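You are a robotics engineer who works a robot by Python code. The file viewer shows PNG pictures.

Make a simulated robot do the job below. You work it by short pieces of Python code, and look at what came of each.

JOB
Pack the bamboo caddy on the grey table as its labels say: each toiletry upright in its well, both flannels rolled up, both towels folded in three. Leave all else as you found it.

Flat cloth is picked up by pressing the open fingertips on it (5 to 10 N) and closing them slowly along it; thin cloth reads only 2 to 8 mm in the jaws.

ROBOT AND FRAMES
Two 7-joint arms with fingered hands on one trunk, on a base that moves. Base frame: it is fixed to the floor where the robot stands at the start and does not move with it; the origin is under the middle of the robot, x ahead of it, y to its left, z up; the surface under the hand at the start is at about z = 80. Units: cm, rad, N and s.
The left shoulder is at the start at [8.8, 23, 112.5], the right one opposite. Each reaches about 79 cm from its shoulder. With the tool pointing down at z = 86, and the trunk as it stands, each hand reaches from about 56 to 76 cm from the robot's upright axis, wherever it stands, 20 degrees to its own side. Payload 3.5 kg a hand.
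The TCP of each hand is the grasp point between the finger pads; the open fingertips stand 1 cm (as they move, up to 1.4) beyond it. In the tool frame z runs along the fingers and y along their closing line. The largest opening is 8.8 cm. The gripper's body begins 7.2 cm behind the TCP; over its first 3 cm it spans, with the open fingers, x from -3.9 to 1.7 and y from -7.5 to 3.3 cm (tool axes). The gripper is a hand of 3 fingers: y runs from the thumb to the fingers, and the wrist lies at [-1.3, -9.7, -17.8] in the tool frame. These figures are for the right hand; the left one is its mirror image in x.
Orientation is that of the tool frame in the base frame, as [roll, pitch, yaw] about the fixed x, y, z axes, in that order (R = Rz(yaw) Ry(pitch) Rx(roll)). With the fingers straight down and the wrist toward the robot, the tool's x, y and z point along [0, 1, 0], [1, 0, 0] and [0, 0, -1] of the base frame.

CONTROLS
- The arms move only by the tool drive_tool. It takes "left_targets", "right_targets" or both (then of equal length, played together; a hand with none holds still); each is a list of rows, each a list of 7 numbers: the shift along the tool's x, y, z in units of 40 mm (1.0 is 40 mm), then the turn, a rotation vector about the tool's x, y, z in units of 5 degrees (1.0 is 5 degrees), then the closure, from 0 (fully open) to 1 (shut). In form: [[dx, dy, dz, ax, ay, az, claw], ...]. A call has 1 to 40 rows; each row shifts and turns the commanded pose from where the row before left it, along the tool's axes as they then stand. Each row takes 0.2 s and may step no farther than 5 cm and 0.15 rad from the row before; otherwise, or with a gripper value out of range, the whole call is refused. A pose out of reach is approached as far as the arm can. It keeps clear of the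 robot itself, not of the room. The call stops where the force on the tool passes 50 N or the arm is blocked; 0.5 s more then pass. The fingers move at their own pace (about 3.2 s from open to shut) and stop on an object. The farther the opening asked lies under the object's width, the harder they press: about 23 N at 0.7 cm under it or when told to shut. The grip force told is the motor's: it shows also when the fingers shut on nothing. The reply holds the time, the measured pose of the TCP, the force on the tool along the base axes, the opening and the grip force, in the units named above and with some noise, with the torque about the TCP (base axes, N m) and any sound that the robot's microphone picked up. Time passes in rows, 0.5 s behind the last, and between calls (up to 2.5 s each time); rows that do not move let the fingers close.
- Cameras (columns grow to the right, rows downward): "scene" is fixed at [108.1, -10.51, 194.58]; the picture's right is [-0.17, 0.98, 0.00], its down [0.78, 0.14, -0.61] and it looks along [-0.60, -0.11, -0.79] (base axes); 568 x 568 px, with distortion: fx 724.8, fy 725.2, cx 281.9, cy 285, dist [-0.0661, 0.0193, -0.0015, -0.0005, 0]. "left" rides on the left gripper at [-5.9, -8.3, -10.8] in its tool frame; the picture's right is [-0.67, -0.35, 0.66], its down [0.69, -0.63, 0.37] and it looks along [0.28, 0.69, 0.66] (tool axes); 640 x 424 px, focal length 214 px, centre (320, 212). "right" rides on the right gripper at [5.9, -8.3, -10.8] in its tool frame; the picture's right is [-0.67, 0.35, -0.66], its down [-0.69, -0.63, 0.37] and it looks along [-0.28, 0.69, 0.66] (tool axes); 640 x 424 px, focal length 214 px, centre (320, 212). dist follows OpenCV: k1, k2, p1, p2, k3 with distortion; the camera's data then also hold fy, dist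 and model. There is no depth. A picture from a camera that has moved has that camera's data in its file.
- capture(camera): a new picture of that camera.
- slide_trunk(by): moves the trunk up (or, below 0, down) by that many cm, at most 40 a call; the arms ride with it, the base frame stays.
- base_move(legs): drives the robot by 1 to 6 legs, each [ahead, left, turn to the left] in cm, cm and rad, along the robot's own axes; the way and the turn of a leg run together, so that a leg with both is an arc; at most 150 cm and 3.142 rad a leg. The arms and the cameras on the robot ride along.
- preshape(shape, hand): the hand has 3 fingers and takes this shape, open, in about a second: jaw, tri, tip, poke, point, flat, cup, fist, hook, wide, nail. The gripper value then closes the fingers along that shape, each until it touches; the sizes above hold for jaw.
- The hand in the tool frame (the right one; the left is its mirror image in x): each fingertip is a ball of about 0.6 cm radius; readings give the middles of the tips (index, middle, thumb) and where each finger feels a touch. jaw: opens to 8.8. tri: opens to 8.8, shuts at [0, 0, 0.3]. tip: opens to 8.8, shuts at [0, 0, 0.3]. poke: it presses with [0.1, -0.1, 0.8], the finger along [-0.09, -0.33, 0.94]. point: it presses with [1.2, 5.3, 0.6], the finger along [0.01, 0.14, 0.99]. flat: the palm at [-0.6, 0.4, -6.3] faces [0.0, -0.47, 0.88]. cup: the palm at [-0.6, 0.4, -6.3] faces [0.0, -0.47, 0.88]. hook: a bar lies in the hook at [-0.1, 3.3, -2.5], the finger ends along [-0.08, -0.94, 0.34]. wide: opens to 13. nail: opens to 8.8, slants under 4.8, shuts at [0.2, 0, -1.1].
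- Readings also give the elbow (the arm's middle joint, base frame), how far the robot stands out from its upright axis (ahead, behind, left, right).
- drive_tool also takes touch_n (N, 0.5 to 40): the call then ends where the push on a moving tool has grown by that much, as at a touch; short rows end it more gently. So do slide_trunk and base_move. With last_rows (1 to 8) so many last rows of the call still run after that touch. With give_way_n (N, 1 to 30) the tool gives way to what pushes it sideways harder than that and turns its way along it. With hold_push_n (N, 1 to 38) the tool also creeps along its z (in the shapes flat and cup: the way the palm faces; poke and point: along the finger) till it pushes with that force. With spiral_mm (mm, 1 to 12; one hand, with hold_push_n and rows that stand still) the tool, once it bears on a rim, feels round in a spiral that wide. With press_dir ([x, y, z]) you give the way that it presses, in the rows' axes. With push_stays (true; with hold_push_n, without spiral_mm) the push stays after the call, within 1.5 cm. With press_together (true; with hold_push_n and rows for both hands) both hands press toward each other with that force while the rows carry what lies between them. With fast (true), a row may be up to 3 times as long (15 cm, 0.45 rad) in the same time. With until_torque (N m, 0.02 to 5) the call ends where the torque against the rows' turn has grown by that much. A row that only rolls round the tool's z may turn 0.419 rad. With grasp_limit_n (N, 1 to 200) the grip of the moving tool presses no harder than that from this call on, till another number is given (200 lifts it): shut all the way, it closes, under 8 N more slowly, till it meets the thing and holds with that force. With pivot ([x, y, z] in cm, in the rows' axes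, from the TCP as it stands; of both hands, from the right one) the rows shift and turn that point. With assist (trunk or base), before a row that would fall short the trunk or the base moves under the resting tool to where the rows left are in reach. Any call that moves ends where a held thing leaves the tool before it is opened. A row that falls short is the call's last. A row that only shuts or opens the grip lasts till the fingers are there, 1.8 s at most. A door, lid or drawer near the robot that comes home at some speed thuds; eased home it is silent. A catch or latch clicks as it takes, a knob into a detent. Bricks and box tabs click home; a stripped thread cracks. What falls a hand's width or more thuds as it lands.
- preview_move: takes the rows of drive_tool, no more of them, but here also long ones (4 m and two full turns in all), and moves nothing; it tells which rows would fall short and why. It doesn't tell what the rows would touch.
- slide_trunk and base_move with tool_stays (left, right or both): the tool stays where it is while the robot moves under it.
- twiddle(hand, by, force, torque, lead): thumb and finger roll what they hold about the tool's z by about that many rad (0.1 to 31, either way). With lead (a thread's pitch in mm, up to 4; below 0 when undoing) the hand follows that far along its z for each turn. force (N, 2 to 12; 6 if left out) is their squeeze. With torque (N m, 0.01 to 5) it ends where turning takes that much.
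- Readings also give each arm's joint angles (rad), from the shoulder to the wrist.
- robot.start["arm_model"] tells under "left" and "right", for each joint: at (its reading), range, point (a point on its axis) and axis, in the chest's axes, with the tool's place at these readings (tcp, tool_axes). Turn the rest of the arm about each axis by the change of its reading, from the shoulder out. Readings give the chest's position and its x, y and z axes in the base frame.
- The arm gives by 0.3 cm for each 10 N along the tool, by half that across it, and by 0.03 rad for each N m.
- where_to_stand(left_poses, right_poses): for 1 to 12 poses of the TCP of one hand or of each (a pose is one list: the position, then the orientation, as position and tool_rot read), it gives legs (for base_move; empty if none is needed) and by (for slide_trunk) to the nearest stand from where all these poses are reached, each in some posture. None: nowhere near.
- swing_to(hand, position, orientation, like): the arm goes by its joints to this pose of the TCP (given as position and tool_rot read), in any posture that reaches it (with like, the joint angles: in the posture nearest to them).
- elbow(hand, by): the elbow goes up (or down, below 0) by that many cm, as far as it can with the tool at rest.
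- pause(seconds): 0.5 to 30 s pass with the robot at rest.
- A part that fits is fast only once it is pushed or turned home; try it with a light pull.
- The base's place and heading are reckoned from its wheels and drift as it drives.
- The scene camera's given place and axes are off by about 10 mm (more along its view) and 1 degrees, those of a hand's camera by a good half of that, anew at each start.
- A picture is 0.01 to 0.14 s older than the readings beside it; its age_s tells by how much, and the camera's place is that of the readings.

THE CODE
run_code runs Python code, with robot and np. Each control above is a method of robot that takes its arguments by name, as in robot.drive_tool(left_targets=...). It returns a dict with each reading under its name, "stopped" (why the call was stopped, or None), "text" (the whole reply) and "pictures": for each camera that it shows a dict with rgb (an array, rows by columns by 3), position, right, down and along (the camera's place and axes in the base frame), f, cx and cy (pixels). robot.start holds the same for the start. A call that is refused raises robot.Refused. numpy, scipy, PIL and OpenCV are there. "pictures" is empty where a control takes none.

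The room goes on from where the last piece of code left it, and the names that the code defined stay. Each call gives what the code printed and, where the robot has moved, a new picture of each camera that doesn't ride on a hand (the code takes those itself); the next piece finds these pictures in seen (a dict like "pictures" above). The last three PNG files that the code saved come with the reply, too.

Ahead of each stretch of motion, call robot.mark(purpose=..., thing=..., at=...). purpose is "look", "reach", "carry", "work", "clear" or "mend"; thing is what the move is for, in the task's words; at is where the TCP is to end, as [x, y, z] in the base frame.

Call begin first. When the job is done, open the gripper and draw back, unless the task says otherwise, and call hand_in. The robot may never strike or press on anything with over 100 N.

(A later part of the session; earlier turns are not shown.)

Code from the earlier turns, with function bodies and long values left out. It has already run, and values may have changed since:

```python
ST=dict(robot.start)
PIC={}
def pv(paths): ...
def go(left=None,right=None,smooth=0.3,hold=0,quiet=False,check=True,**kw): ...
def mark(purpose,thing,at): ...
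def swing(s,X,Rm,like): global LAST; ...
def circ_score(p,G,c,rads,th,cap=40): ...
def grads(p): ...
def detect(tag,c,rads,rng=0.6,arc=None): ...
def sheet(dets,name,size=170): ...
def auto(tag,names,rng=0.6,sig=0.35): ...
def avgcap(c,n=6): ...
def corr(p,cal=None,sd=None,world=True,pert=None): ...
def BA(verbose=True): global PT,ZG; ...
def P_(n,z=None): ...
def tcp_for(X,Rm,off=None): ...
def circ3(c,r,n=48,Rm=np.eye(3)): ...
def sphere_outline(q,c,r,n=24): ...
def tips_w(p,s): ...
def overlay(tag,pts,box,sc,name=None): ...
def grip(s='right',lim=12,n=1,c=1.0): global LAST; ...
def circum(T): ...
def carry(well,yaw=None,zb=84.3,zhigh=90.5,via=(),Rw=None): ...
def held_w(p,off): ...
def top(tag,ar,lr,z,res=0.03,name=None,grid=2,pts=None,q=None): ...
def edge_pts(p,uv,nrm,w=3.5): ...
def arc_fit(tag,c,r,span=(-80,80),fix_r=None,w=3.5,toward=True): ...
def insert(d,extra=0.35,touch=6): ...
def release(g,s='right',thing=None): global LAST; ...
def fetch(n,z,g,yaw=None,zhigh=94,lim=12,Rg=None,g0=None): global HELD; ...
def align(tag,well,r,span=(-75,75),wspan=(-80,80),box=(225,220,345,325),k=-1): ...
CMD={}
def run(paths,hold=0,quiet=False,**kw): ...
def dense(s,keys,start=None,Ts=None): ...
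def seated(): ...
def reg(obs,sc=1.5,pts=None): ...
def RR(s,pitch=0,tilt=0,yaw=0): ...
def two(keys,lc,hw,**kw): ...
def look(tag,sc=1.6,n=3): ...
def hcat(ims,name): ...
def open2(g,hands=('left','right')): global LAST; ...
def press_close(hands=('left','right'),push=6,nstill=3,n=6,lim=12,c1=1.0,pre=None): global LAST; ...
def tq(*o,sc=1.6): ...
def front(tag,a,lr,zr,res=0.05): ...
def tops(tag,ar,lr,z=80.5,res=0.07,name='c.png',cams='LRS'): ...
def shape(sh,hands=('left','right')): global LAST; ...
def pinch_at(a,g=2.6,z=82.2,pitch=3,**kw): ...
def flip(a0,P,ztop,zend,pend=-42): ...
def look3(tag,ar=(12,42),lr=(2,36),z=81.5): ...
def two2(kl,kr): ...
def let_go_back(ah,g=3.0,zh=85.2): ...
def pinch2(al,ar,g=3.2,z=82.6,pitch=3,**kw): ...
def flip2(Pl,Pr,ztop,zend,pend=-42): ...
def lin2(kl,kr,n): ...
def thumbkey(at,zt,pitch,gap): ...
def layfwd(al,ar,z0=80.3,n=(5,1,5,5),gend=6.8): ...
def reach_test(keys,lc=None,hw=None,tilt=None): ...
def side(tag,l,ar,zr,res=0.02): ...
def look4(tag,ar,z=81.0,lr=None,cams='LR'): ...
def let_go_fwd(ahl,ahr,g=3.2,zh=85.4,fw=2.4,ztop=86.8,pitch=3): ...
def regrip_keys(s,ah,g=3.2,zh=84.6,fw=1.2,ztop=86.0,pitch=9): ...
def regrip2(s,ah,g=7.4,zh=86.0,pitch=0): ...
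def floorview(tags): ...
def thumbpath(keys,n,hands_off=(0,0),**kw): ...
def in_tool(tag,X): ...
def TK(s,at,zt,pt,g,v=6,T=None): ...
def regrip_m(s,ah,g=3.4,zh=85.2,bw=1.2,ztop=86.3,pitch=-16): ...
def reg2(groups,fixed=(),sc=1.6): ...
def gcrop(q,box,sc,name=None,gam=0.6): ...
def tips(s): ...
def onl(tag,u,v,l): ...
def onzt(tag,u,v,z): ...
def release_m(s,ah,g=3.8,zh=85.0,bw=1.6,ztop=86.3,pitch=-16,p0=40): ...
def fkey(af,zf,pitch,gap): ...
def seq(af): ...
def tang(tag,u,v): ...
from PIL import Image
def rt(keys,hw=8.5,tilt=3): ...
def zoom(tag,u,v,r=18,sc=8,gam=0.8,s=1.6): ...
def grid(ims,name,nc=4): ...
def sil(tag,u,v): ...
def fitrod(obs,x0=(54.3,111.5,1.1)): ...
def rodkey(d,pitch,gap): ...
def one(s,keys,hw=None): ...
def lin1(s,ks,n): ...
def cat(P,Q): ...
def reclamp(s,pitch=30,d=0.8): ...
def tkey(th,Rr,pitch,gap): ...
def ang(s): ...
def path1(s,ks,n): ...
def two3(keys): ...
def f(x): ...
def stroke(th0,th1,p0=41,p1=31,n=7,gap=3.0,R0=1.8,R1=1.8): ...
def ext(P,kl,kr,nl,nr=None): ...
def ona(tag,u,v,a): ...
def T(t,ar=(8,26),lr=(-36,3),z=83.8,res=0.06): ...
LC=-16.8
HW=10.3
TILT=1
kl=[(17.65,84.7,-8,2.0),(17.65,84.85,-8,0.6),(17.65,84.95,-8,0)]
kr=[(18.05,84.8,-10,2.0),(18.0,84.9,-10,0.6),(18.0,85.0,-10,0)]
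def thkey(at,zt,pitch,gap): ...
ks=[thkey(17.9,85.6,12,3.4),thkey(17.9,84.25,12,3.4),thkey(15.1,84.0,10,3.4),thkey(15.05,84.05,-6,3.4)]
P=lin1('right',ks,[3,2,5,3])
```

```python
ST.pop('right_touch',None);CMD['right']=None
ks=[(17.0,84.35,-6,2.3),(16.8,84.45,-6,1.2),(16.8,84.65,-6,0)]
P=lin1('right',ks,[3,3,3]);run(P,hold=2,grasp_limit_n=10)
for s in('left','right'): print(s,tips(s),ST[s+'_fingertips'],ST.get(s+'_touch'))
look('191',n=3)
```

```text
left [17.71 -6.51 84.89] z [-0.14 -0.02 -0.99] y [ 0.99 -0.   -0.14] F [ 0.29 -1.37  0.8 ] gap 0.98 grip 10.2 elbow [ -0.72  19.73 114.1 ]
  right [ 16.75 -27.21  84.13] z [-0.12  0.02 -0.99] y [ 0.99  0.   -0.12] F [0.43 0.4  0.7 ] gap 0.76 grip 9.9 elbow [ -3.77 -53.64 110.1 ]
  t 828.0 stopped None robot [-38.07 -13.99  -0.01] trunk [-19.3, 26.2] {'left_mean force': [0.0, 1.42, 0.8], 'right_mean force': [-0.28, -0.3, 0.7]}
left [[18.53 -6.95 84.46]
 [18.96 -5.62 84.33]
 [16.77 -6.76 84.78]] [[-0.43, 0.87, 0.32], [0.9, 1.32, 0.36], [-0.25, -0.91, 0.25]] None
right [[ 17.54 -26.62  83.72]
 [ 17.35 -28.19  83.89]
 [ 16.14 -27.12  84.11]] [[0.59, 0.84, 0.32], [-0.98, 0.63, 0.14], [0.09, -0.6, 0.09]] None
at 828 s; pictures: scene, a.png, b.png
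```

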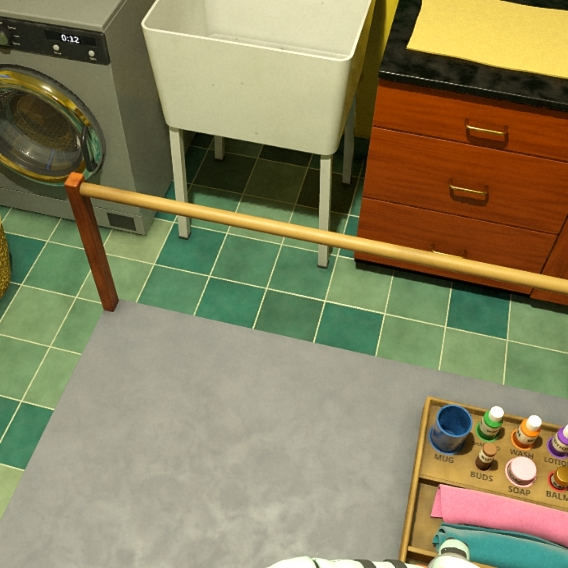

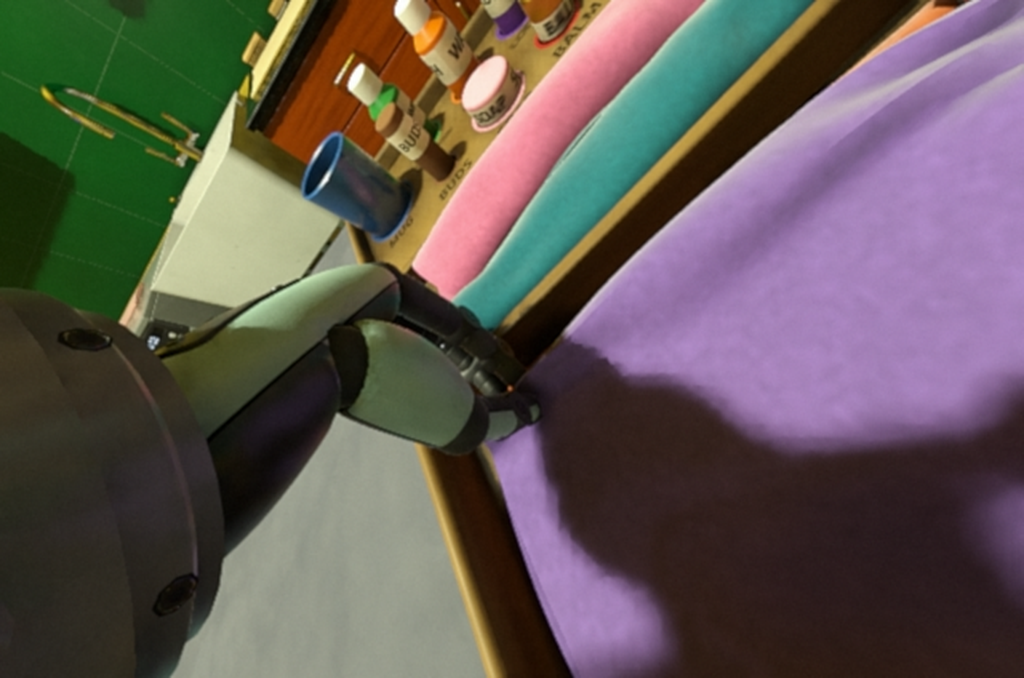

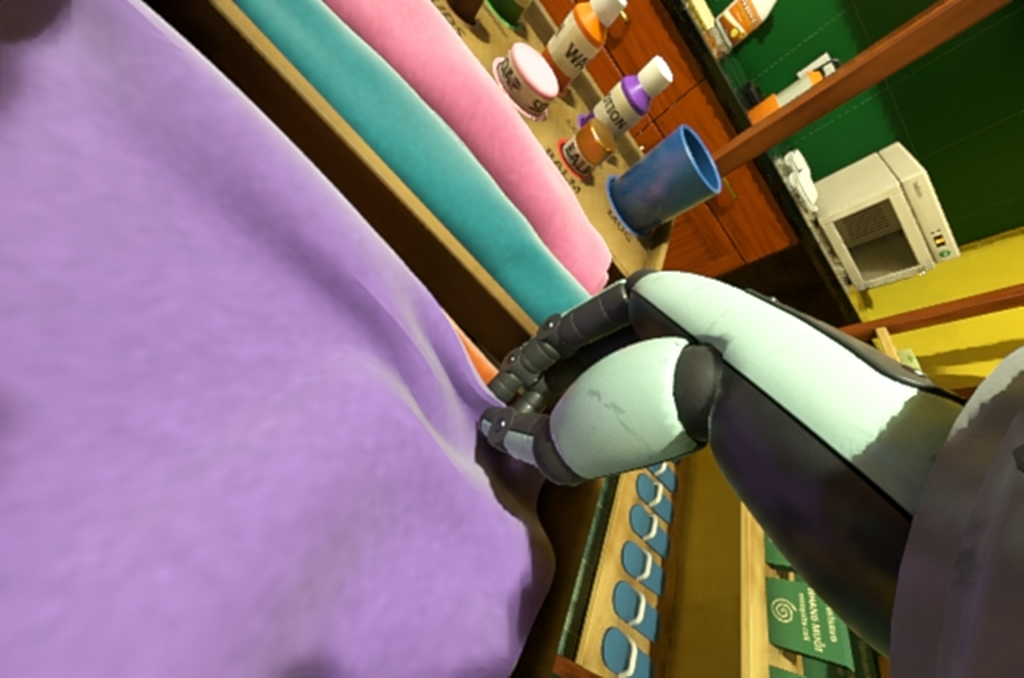

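```python
mark('mend','purple towel',(17,LC+HW,117))
go(**two2([(17.2,86.5,-12,0,5),(14.5,90.0,-18,0,7)],[(16.8,86.0,-12,0,5),(14.5,90.0,-18,0,7)]),smooth=0.3)
for s in('left','right'): print(s,tips(s),ST[s+'_fingertips'],ST.get(s+'_touch'))
look('192',n=3);tops('192',(0,26),(-35,2),84.0,res=0.06,cams='LRS')
```

```text
left [14.43 -6.47 89.97] z [-0.31 -0.02 -0.95] y [ 0.95 -0.   -0.31] F [-0.33 -0.38 -1.8 ] gap 1.01 grip 10.0 elbow [ -1.35  20.32 117.7 ]
  right [ 14.58 -27.07  90.02] z [-0.31  0.01 -0.95] y [ 0.95 -0.   -0.31] F [0.86 0.28 1.1 ] gap 0.73 grip 9.9 elbow [ -3.54 -53.29 114.4 ]
  t 830.0 stopped None robot [-38.07 -13.99  -0.01] trunk [-19.3, 26.2] {}
left [[15.16 -6.91 89.4 ]
 [15.57 -5.58 89.2 ]
 [13.49 -6.72 90.02]] [[-0.43, 0.87, 0.32], [0.9, 1.32, 0.36], [-0.25, -0.91, 0.25]] None
right [[ 15.29 -26.48  89.46]
 [ 15.06 -28.08  89.63]
 [ 13.98 -26.98  90.12]] [[0.59, 0.84, 0.32], [-1.01, 0.58, 0.21], [0.09, -0.6, 0.09]] None
at 830 s; pictures: scene, a.png, b.png, c.png
```

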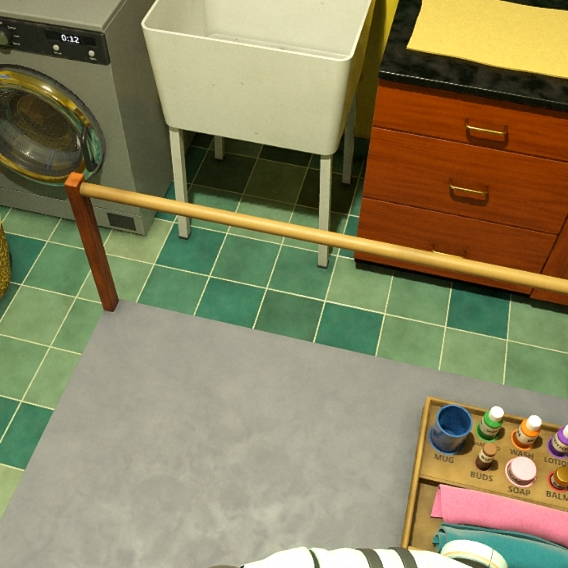

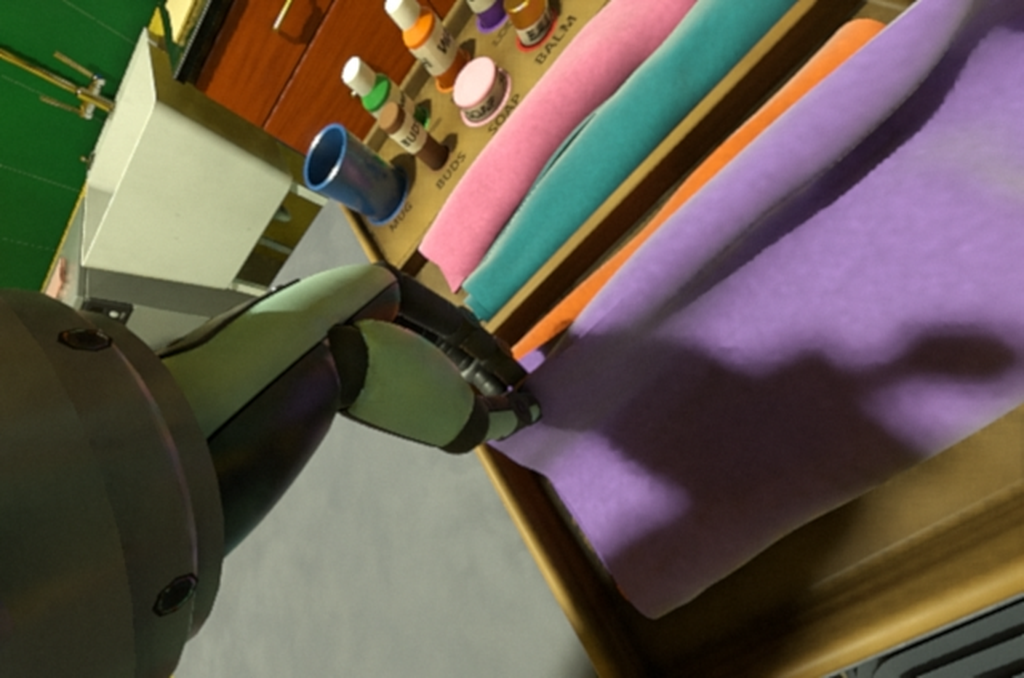

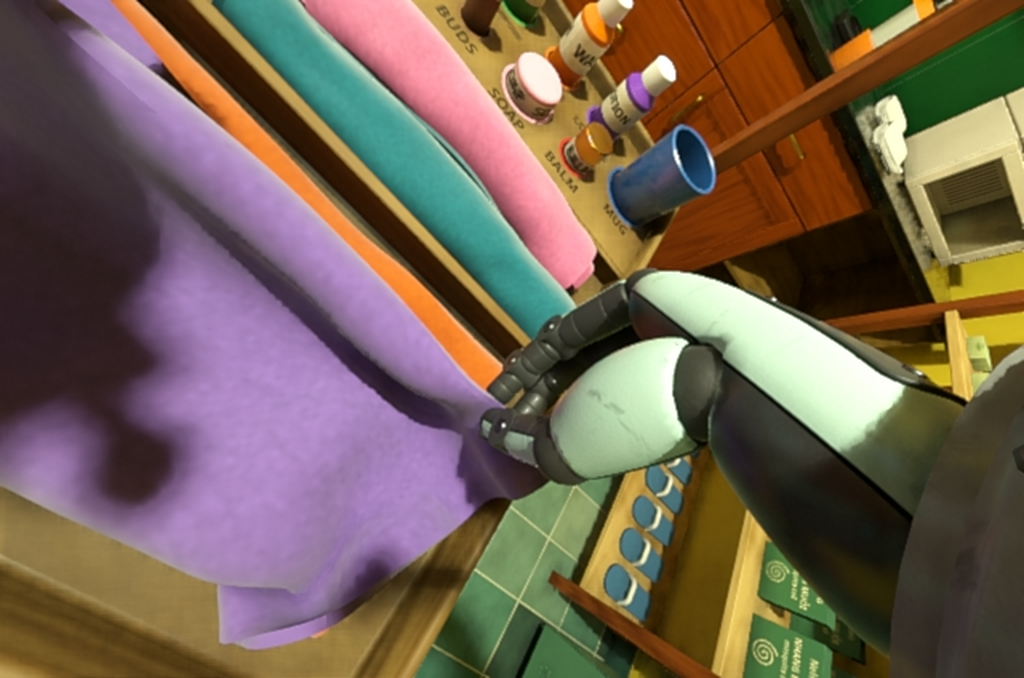

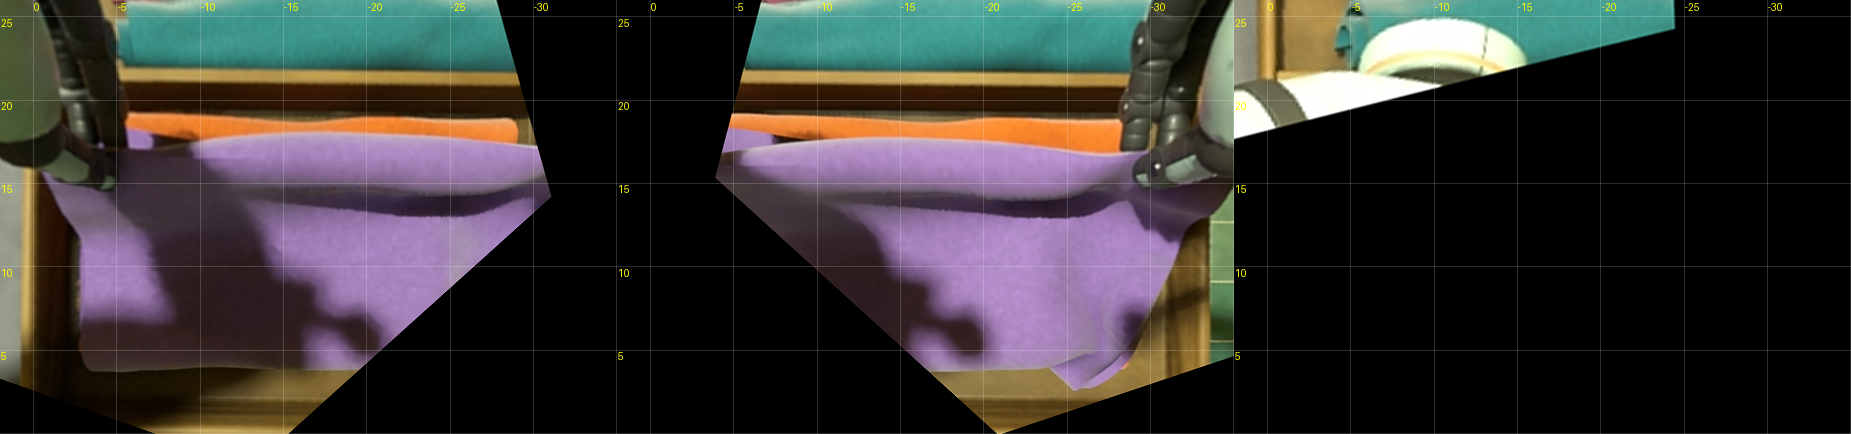

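```python
go(**two([(11.5,97,-10,0,9),(13.5,107,0,0,10),(18.3,114,8,0,9),(20.0,117.2,10,0,6)],LC,HW,tilt=TILT),smooth=0.4)
for s in('left','right'): print(s,tips(s),ST[s+'_fingertips'],ST.get(s+'_touch'))
look('193',n=2)
```

```text
left [ 19.98  -6.5  117.19] z [ 0.17 -0.02 -0.99] y [ 0.99 -0.    0.17] F [ 0.24 -0.15 -0.1 ] gap 0.98 grip 9.8 elbow [ -5.98  20.47 129.1 ]
  right [ 19.95 -27.11 117.15] z [ 0.18  0.01 -0.98] y [ 0.98 -0.    0.18] F [-0.38  0.84  0.1 ] gap 0.76 grip 10.1 elbow [ -6.48 -52.88 125.61]
  t 834.5 stopped None robot [-38.07 -13.99  -0.01] trunk [-19.3, 26.2] {}
left [[ 20.89  -6.94 117.03]
 [ 21.2   -5.6  116.94]
 [ 19.28  -6.75 116.86]] [[-0.43, 0.87, 0.32], [0.91, 1.16, 0.44], [-0.24, -0.74, 0.21]] None
right [[ 20.83 -26.51 116.99]
 [ 20.56 -28.11 117.03]
 [ 19.5  -27.08 117.06]] [[0.59, 0.84, 0.32], [-1.01, 0.58, 0.21], [0.03, -0.46, 0.01]] None
at 835 s; pictures: scene, a.png, b.png
```

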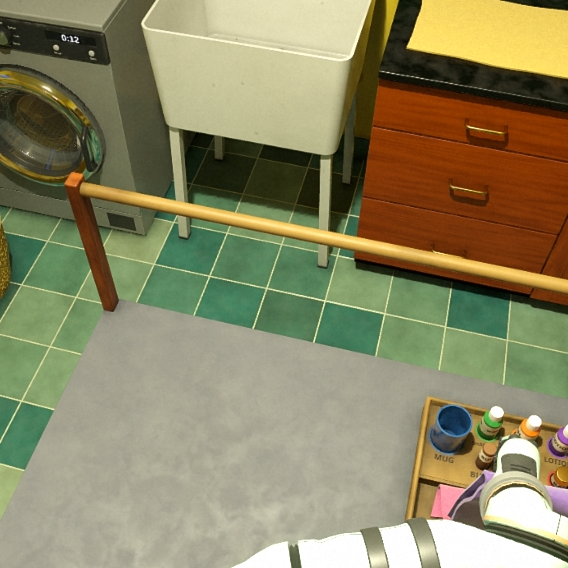

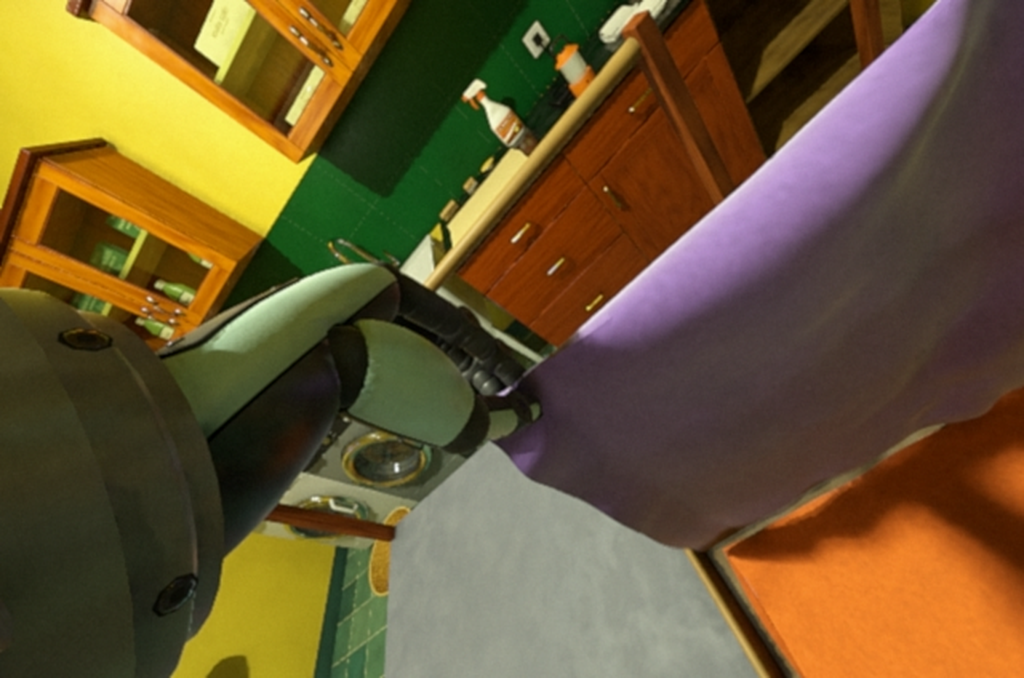

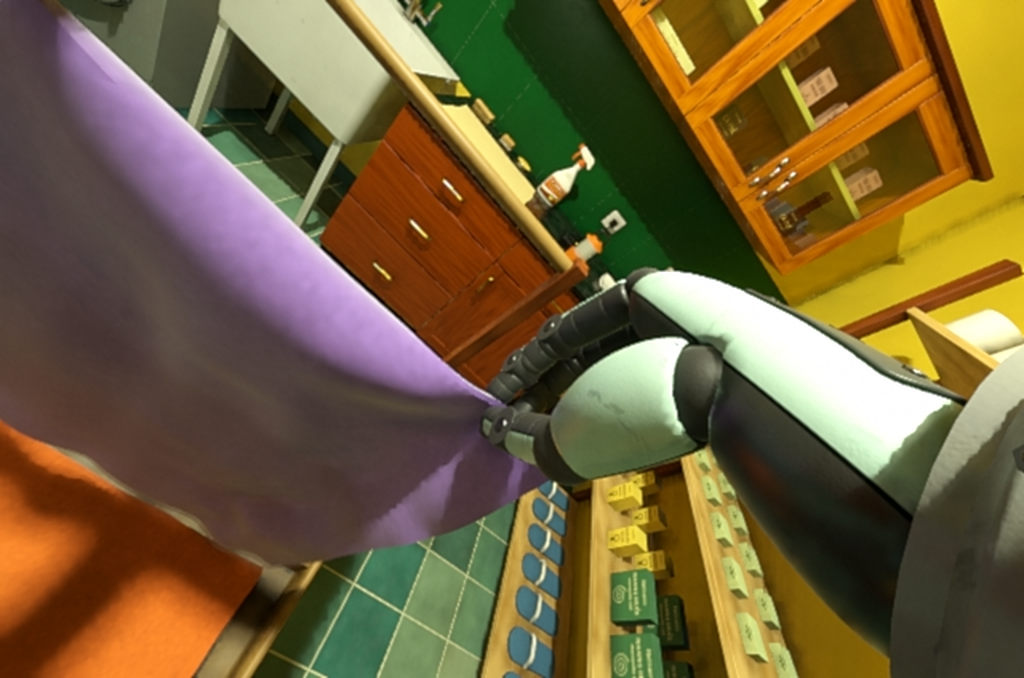

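```python
look('194',n=2)
def T(t,z,ar=(14,26),lr=(-35,1),res=0.055):
    im=top(t,ar,lr,z,res,None,5);return Image.fromarray(((np.asarray(im)/255.)**0.6*255).astype(np.uint8))
grid([T(t,z) for z in(85,87,89) for t in('L194','R194')],'a.png',2)
gcrop(PIC['R194'],(100,230,360,390),4.5,'b.png',0.6)
```

```text
at 836 s; pictures: a.png, b.png
```

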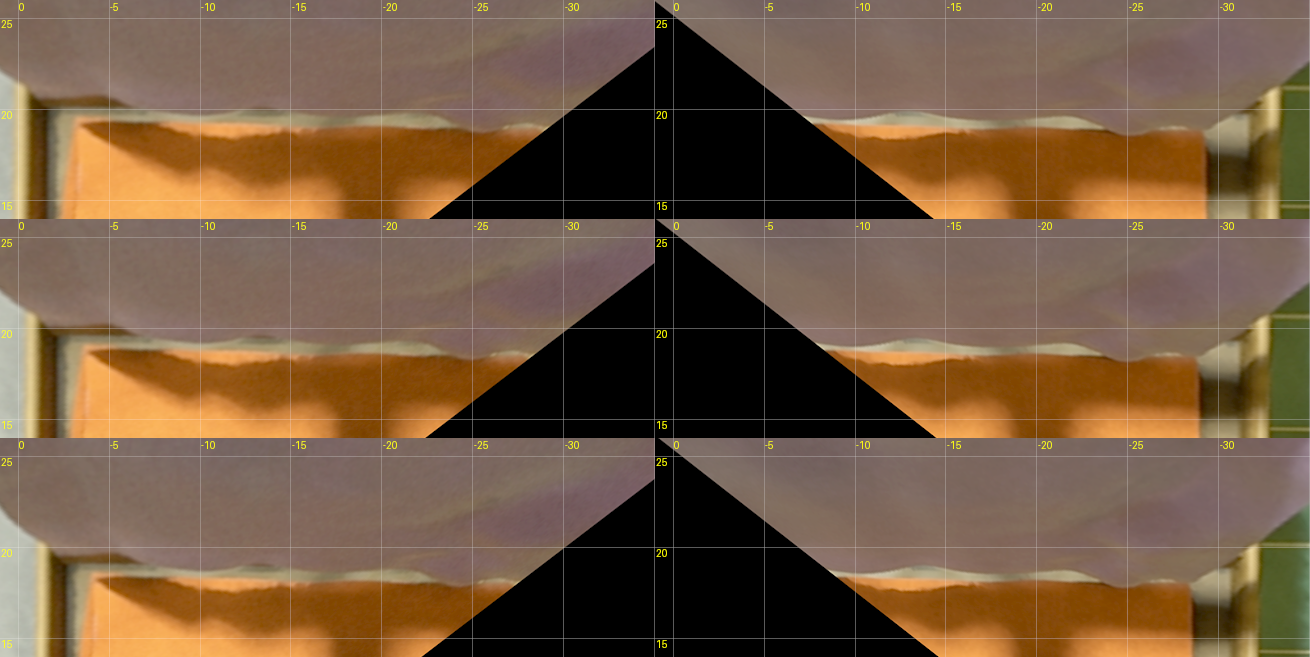

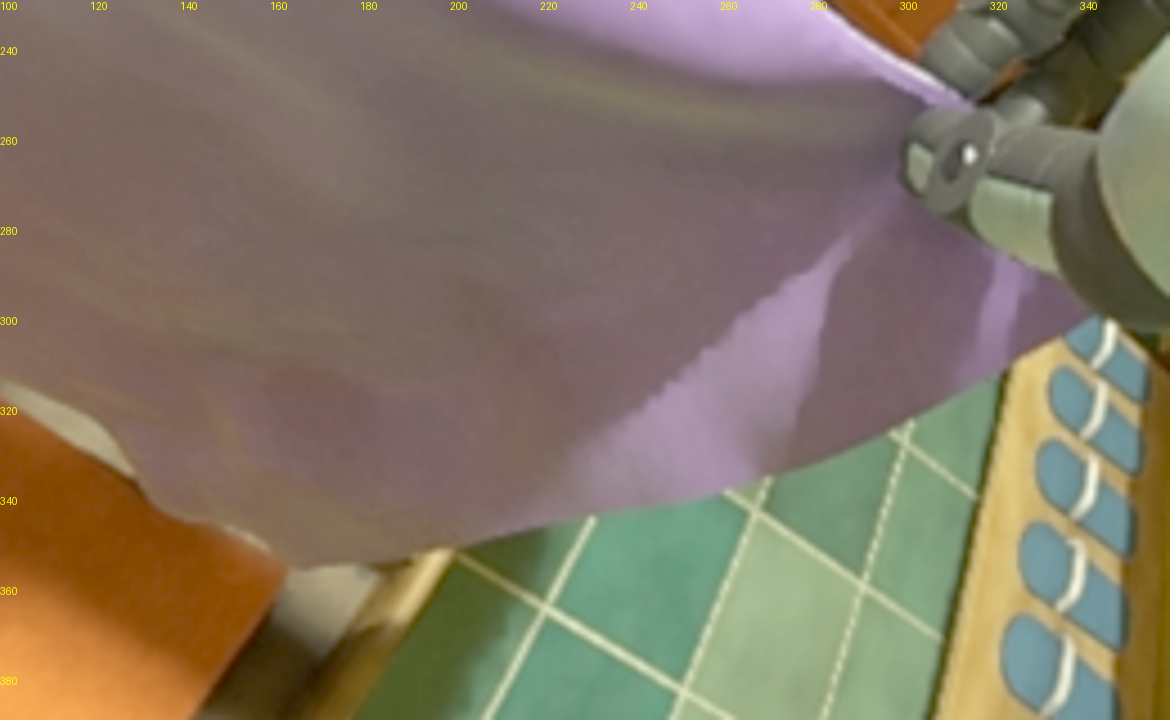

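```python
LC=-16.5
first=[(20.5,115.3,10,6,LC),(20.2,114.0,10,5,LC),(16.4,112.7,9,6,LC),(12.3,109.4,7,7,LC)]
mark('mend','purple towel',(17.6,LC+HW,86.9))
go(**two3(first),smooth=0.3)
for s in('left','right'): print(s,ST[s+'_fingertips'])
look('195',n=3);tops('195',(0,26),(-35,2),83.0,res=0.06,cams='LRS')
```

```text
left [ 12.35  -6.17 109.36] z [ 0.12 -0.02 -0.99] y [ 0.99 -0.    0.12] F [ 0.38 -0.33  0.5 ] gap 0.98 grip 10.0 elbow [ -6.97  23.23 128.2 ]
  right [ 12.27 -26.79 109.44] z [ 0.12  0.02 -0.99] y [0.99 0.   0.12] F [ 0.15  0.75 -0.1 ] gap 0.76 grip 9.9 elbow [ -8.1  -55.88 124.3 ]
  t 839.1 stopped None robot [-38.07 -13.99  -0.01] trunk [-19.3, 26.2] {}
left [[-0.43, 0.87, 0.32], [0.91, 1.16, 0.44], [-0.24, -0.74, 0.21]]
right [[0.59, 0.84, 0.32], [-1.01, 0.58, 0.21], [0.03, -0.46, 0.01]]
at 840 s; pictures: scene, a.png, b.png, c.png
```

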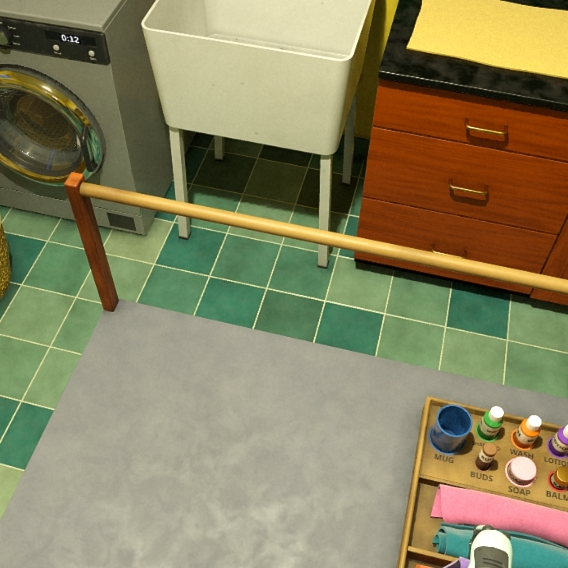

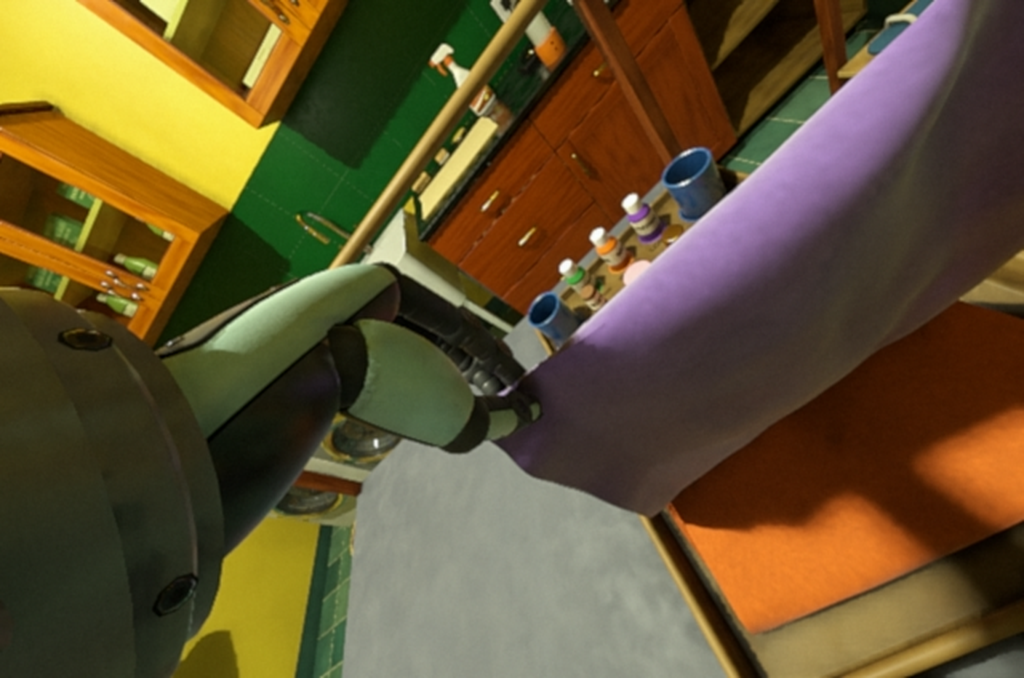

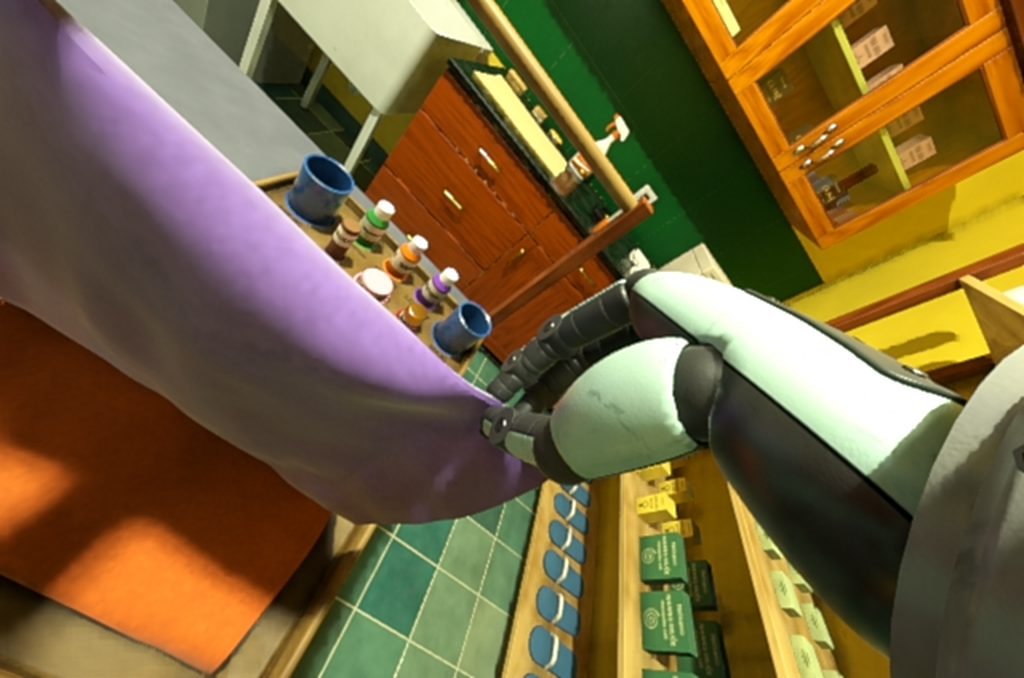

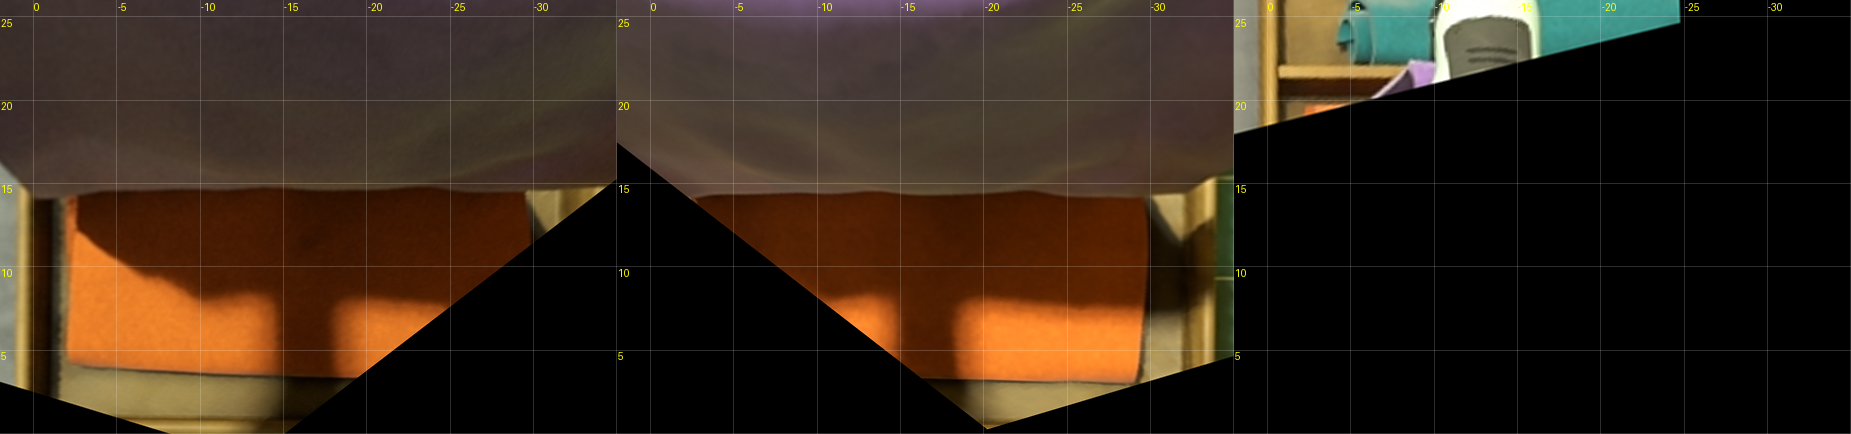

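```python
rest=[(8.0,105.4,0,8,LC),(3.1,101.0,-6,8,LC),(3.5,100.0,-6,4,LC),(4.8,99.0,-6,5,LC),(8.2,96.7,-8,7,LC),(11.0,94.2,-13,7,LC),(15.0,90.0,-21,7,LC),(17.9,86.7,-28,5,LC)]
go(**two3(rest),smooth=0.3)
for s in('left','right'): print(s,tips(s),ST[s+'_fingertips'])
look('196',n=3);tops('196',(-2,26),(-35,2),84.0,res=0.06,cams='LRS')
```

```text
left [17.98 -6.25 86.8 ] z [-0.47 -0.02 -0.88] y [ 0.88 -0.   -0.47] F [0.27 0.16 2.9 ] gap 0.73 grip 9.7 elbow [  0.08  17.35 114.2 ]
  right [ 17.84 -26.68  86.7 ] z [-0.47  0.02 -0.88] y [ 0.88  0.   -0.47] F [-1.78 -0.27  2.5 ] gap 0.67 grip 10.0 elbow [ -1.55 -49.6  111.9 ]
  t 845.9 stopped None robot [-38.07 -13.99  -0.01] trunk [-19.3, 26.2] {}
left [[18.56 -6.73 86.1 ]
 [18.56 -5.27 86.11]
 [17.28 -6.47 87.02]] [[-0.48, 0.84, 0.36], [0.98, 0.83, 0.32], [-0.22, -0.72, 0.14]]
right [[ 18.38 -26.22  86.22]
 [ 18.24 -27.68  86.22]
 [ 17.24 -26.52  86.94]] [[0.45, 0.7, 0.18], [-1.01, 0.58, 0.21], [0.16, -0.64, 0.08]]
at 846 s; pictures: scene, a.png, b.png, c.png
```

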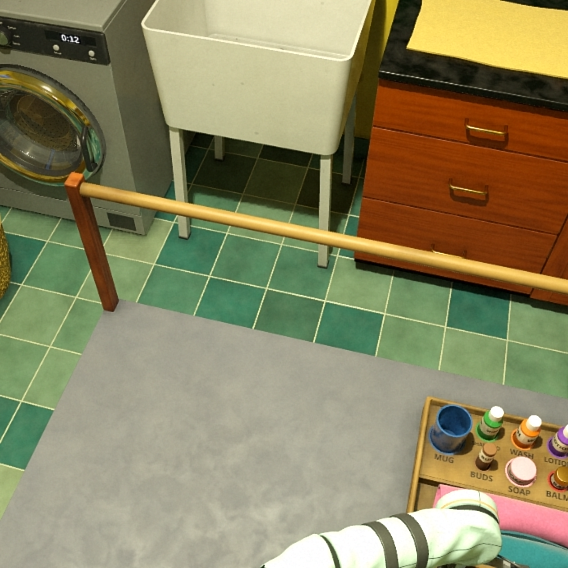

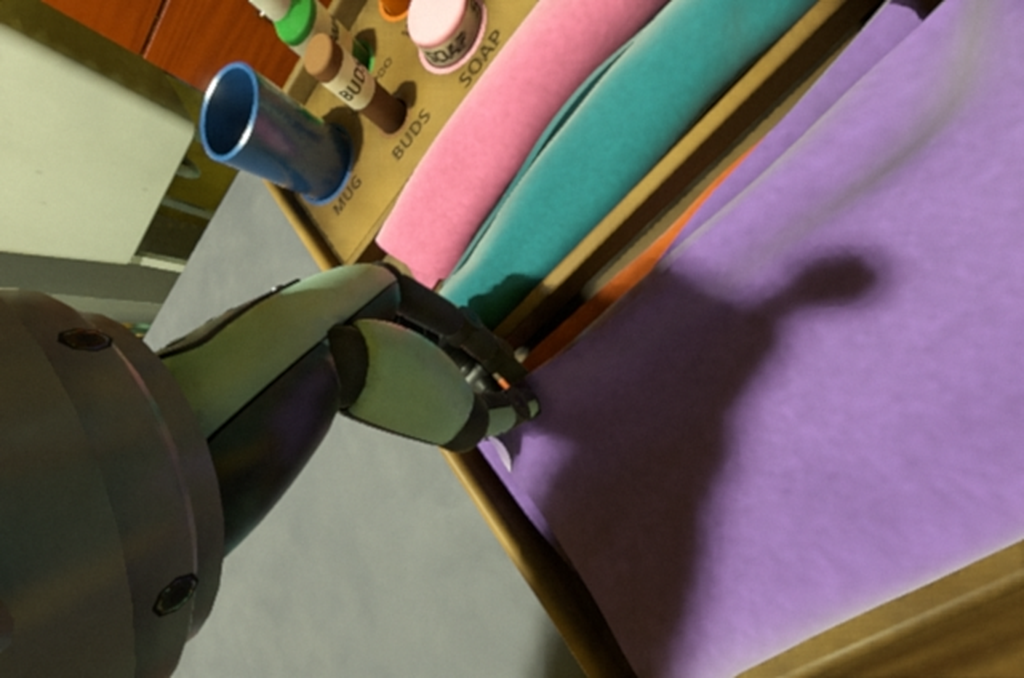

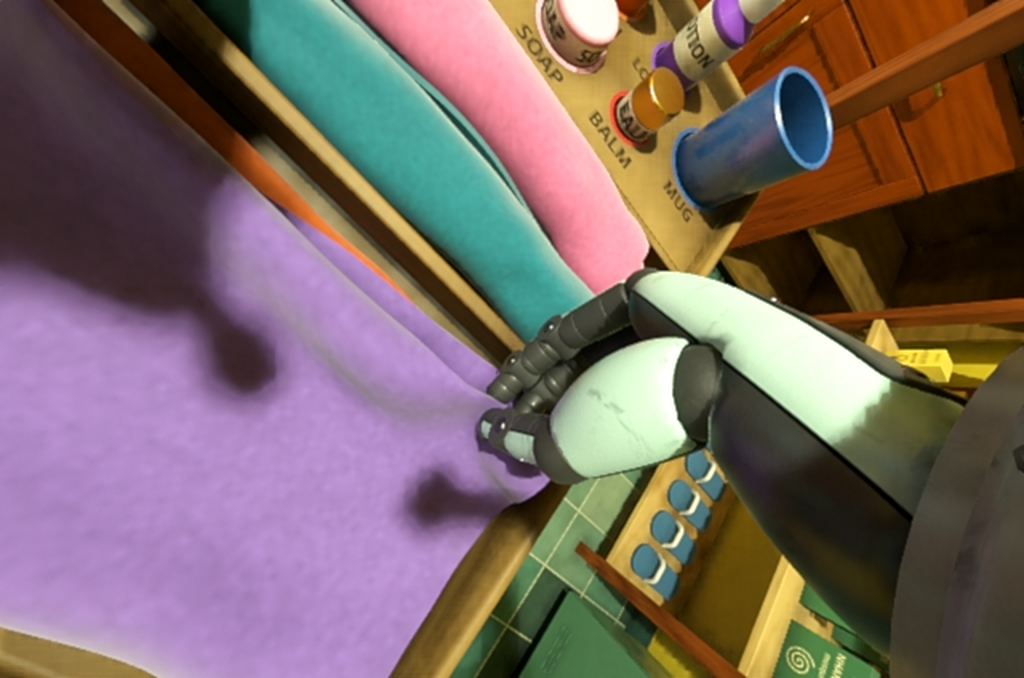

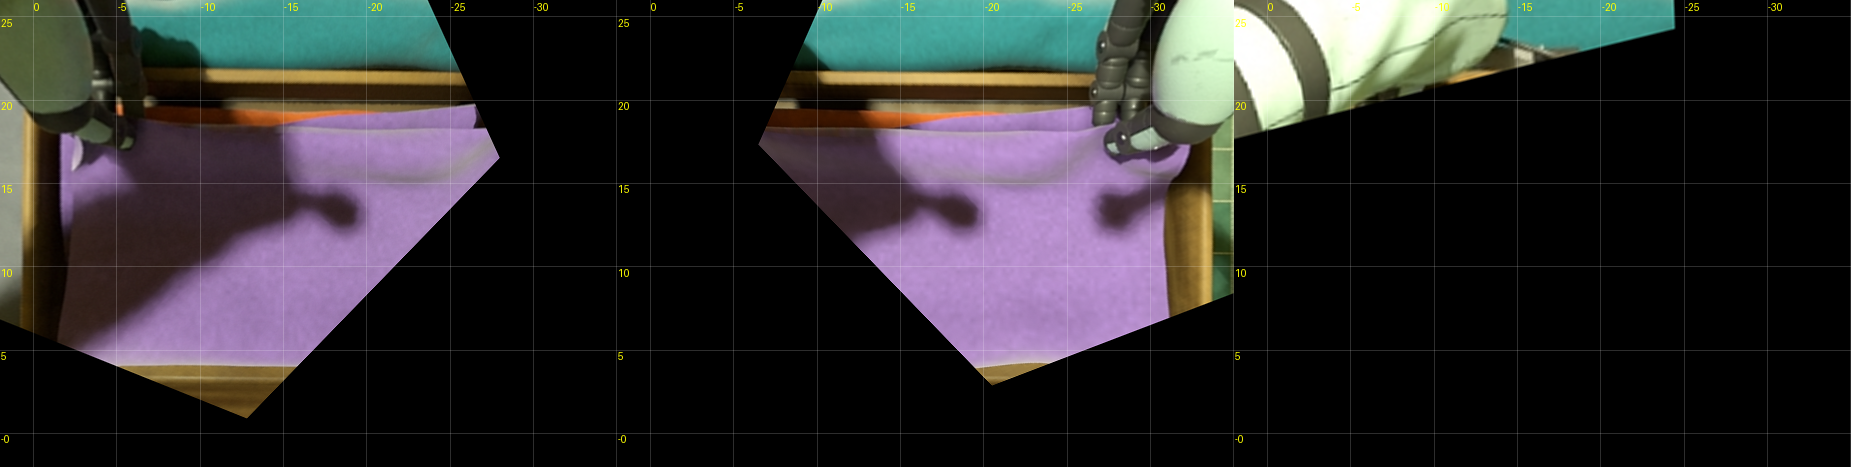

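```python
mark('clear','purple towel',(9,LC+HW,97))
ks=[fkey(18.5,86.2,-28,2.4),fkey(19.3,86.4,-29,3.0),fkey(20.7,87.3,-28,3.4),fkey(21.0,90.0,-22,3.8),(14,95,-14,4.2),(9,97,-12,4.6)]
P=lin2(ks,ks,[5,2,2,3,3,3]);print(pv(P)['text'][:25])
run(P,hold=1)
look('197',n=4);tops('197',(-2,50),(-36,2),84.5,res=0.065,cams='LRS')
```

```text
every row is in reach
lef
  left [ 8.95 -6.15 96.89] z [-0.2  -0.02 -0.98] y [ 0.98  0.01 -0.2 ] F [ 1.15 -1.09  0.6 ] gap 4.48 grip 0.0 elbow [ -4.06  22.51 123.4 ]
  right [  8.98 -26.82  96.92] z [-0.2   0.02 -0.98] y [ 0.98 -0.   -0.2 ] F [-0.69  2.31  0.3 ] gap 4.51 grip 0.0 elbow [ -6.01 -55.64 119.5 ]
  t 850.3 stopped None robot [-38.07 -13.99  -0.01] trunk [-19.3, 26.2] {}
at 850 s; pictures: scene, a.png, b.png, c.png
```

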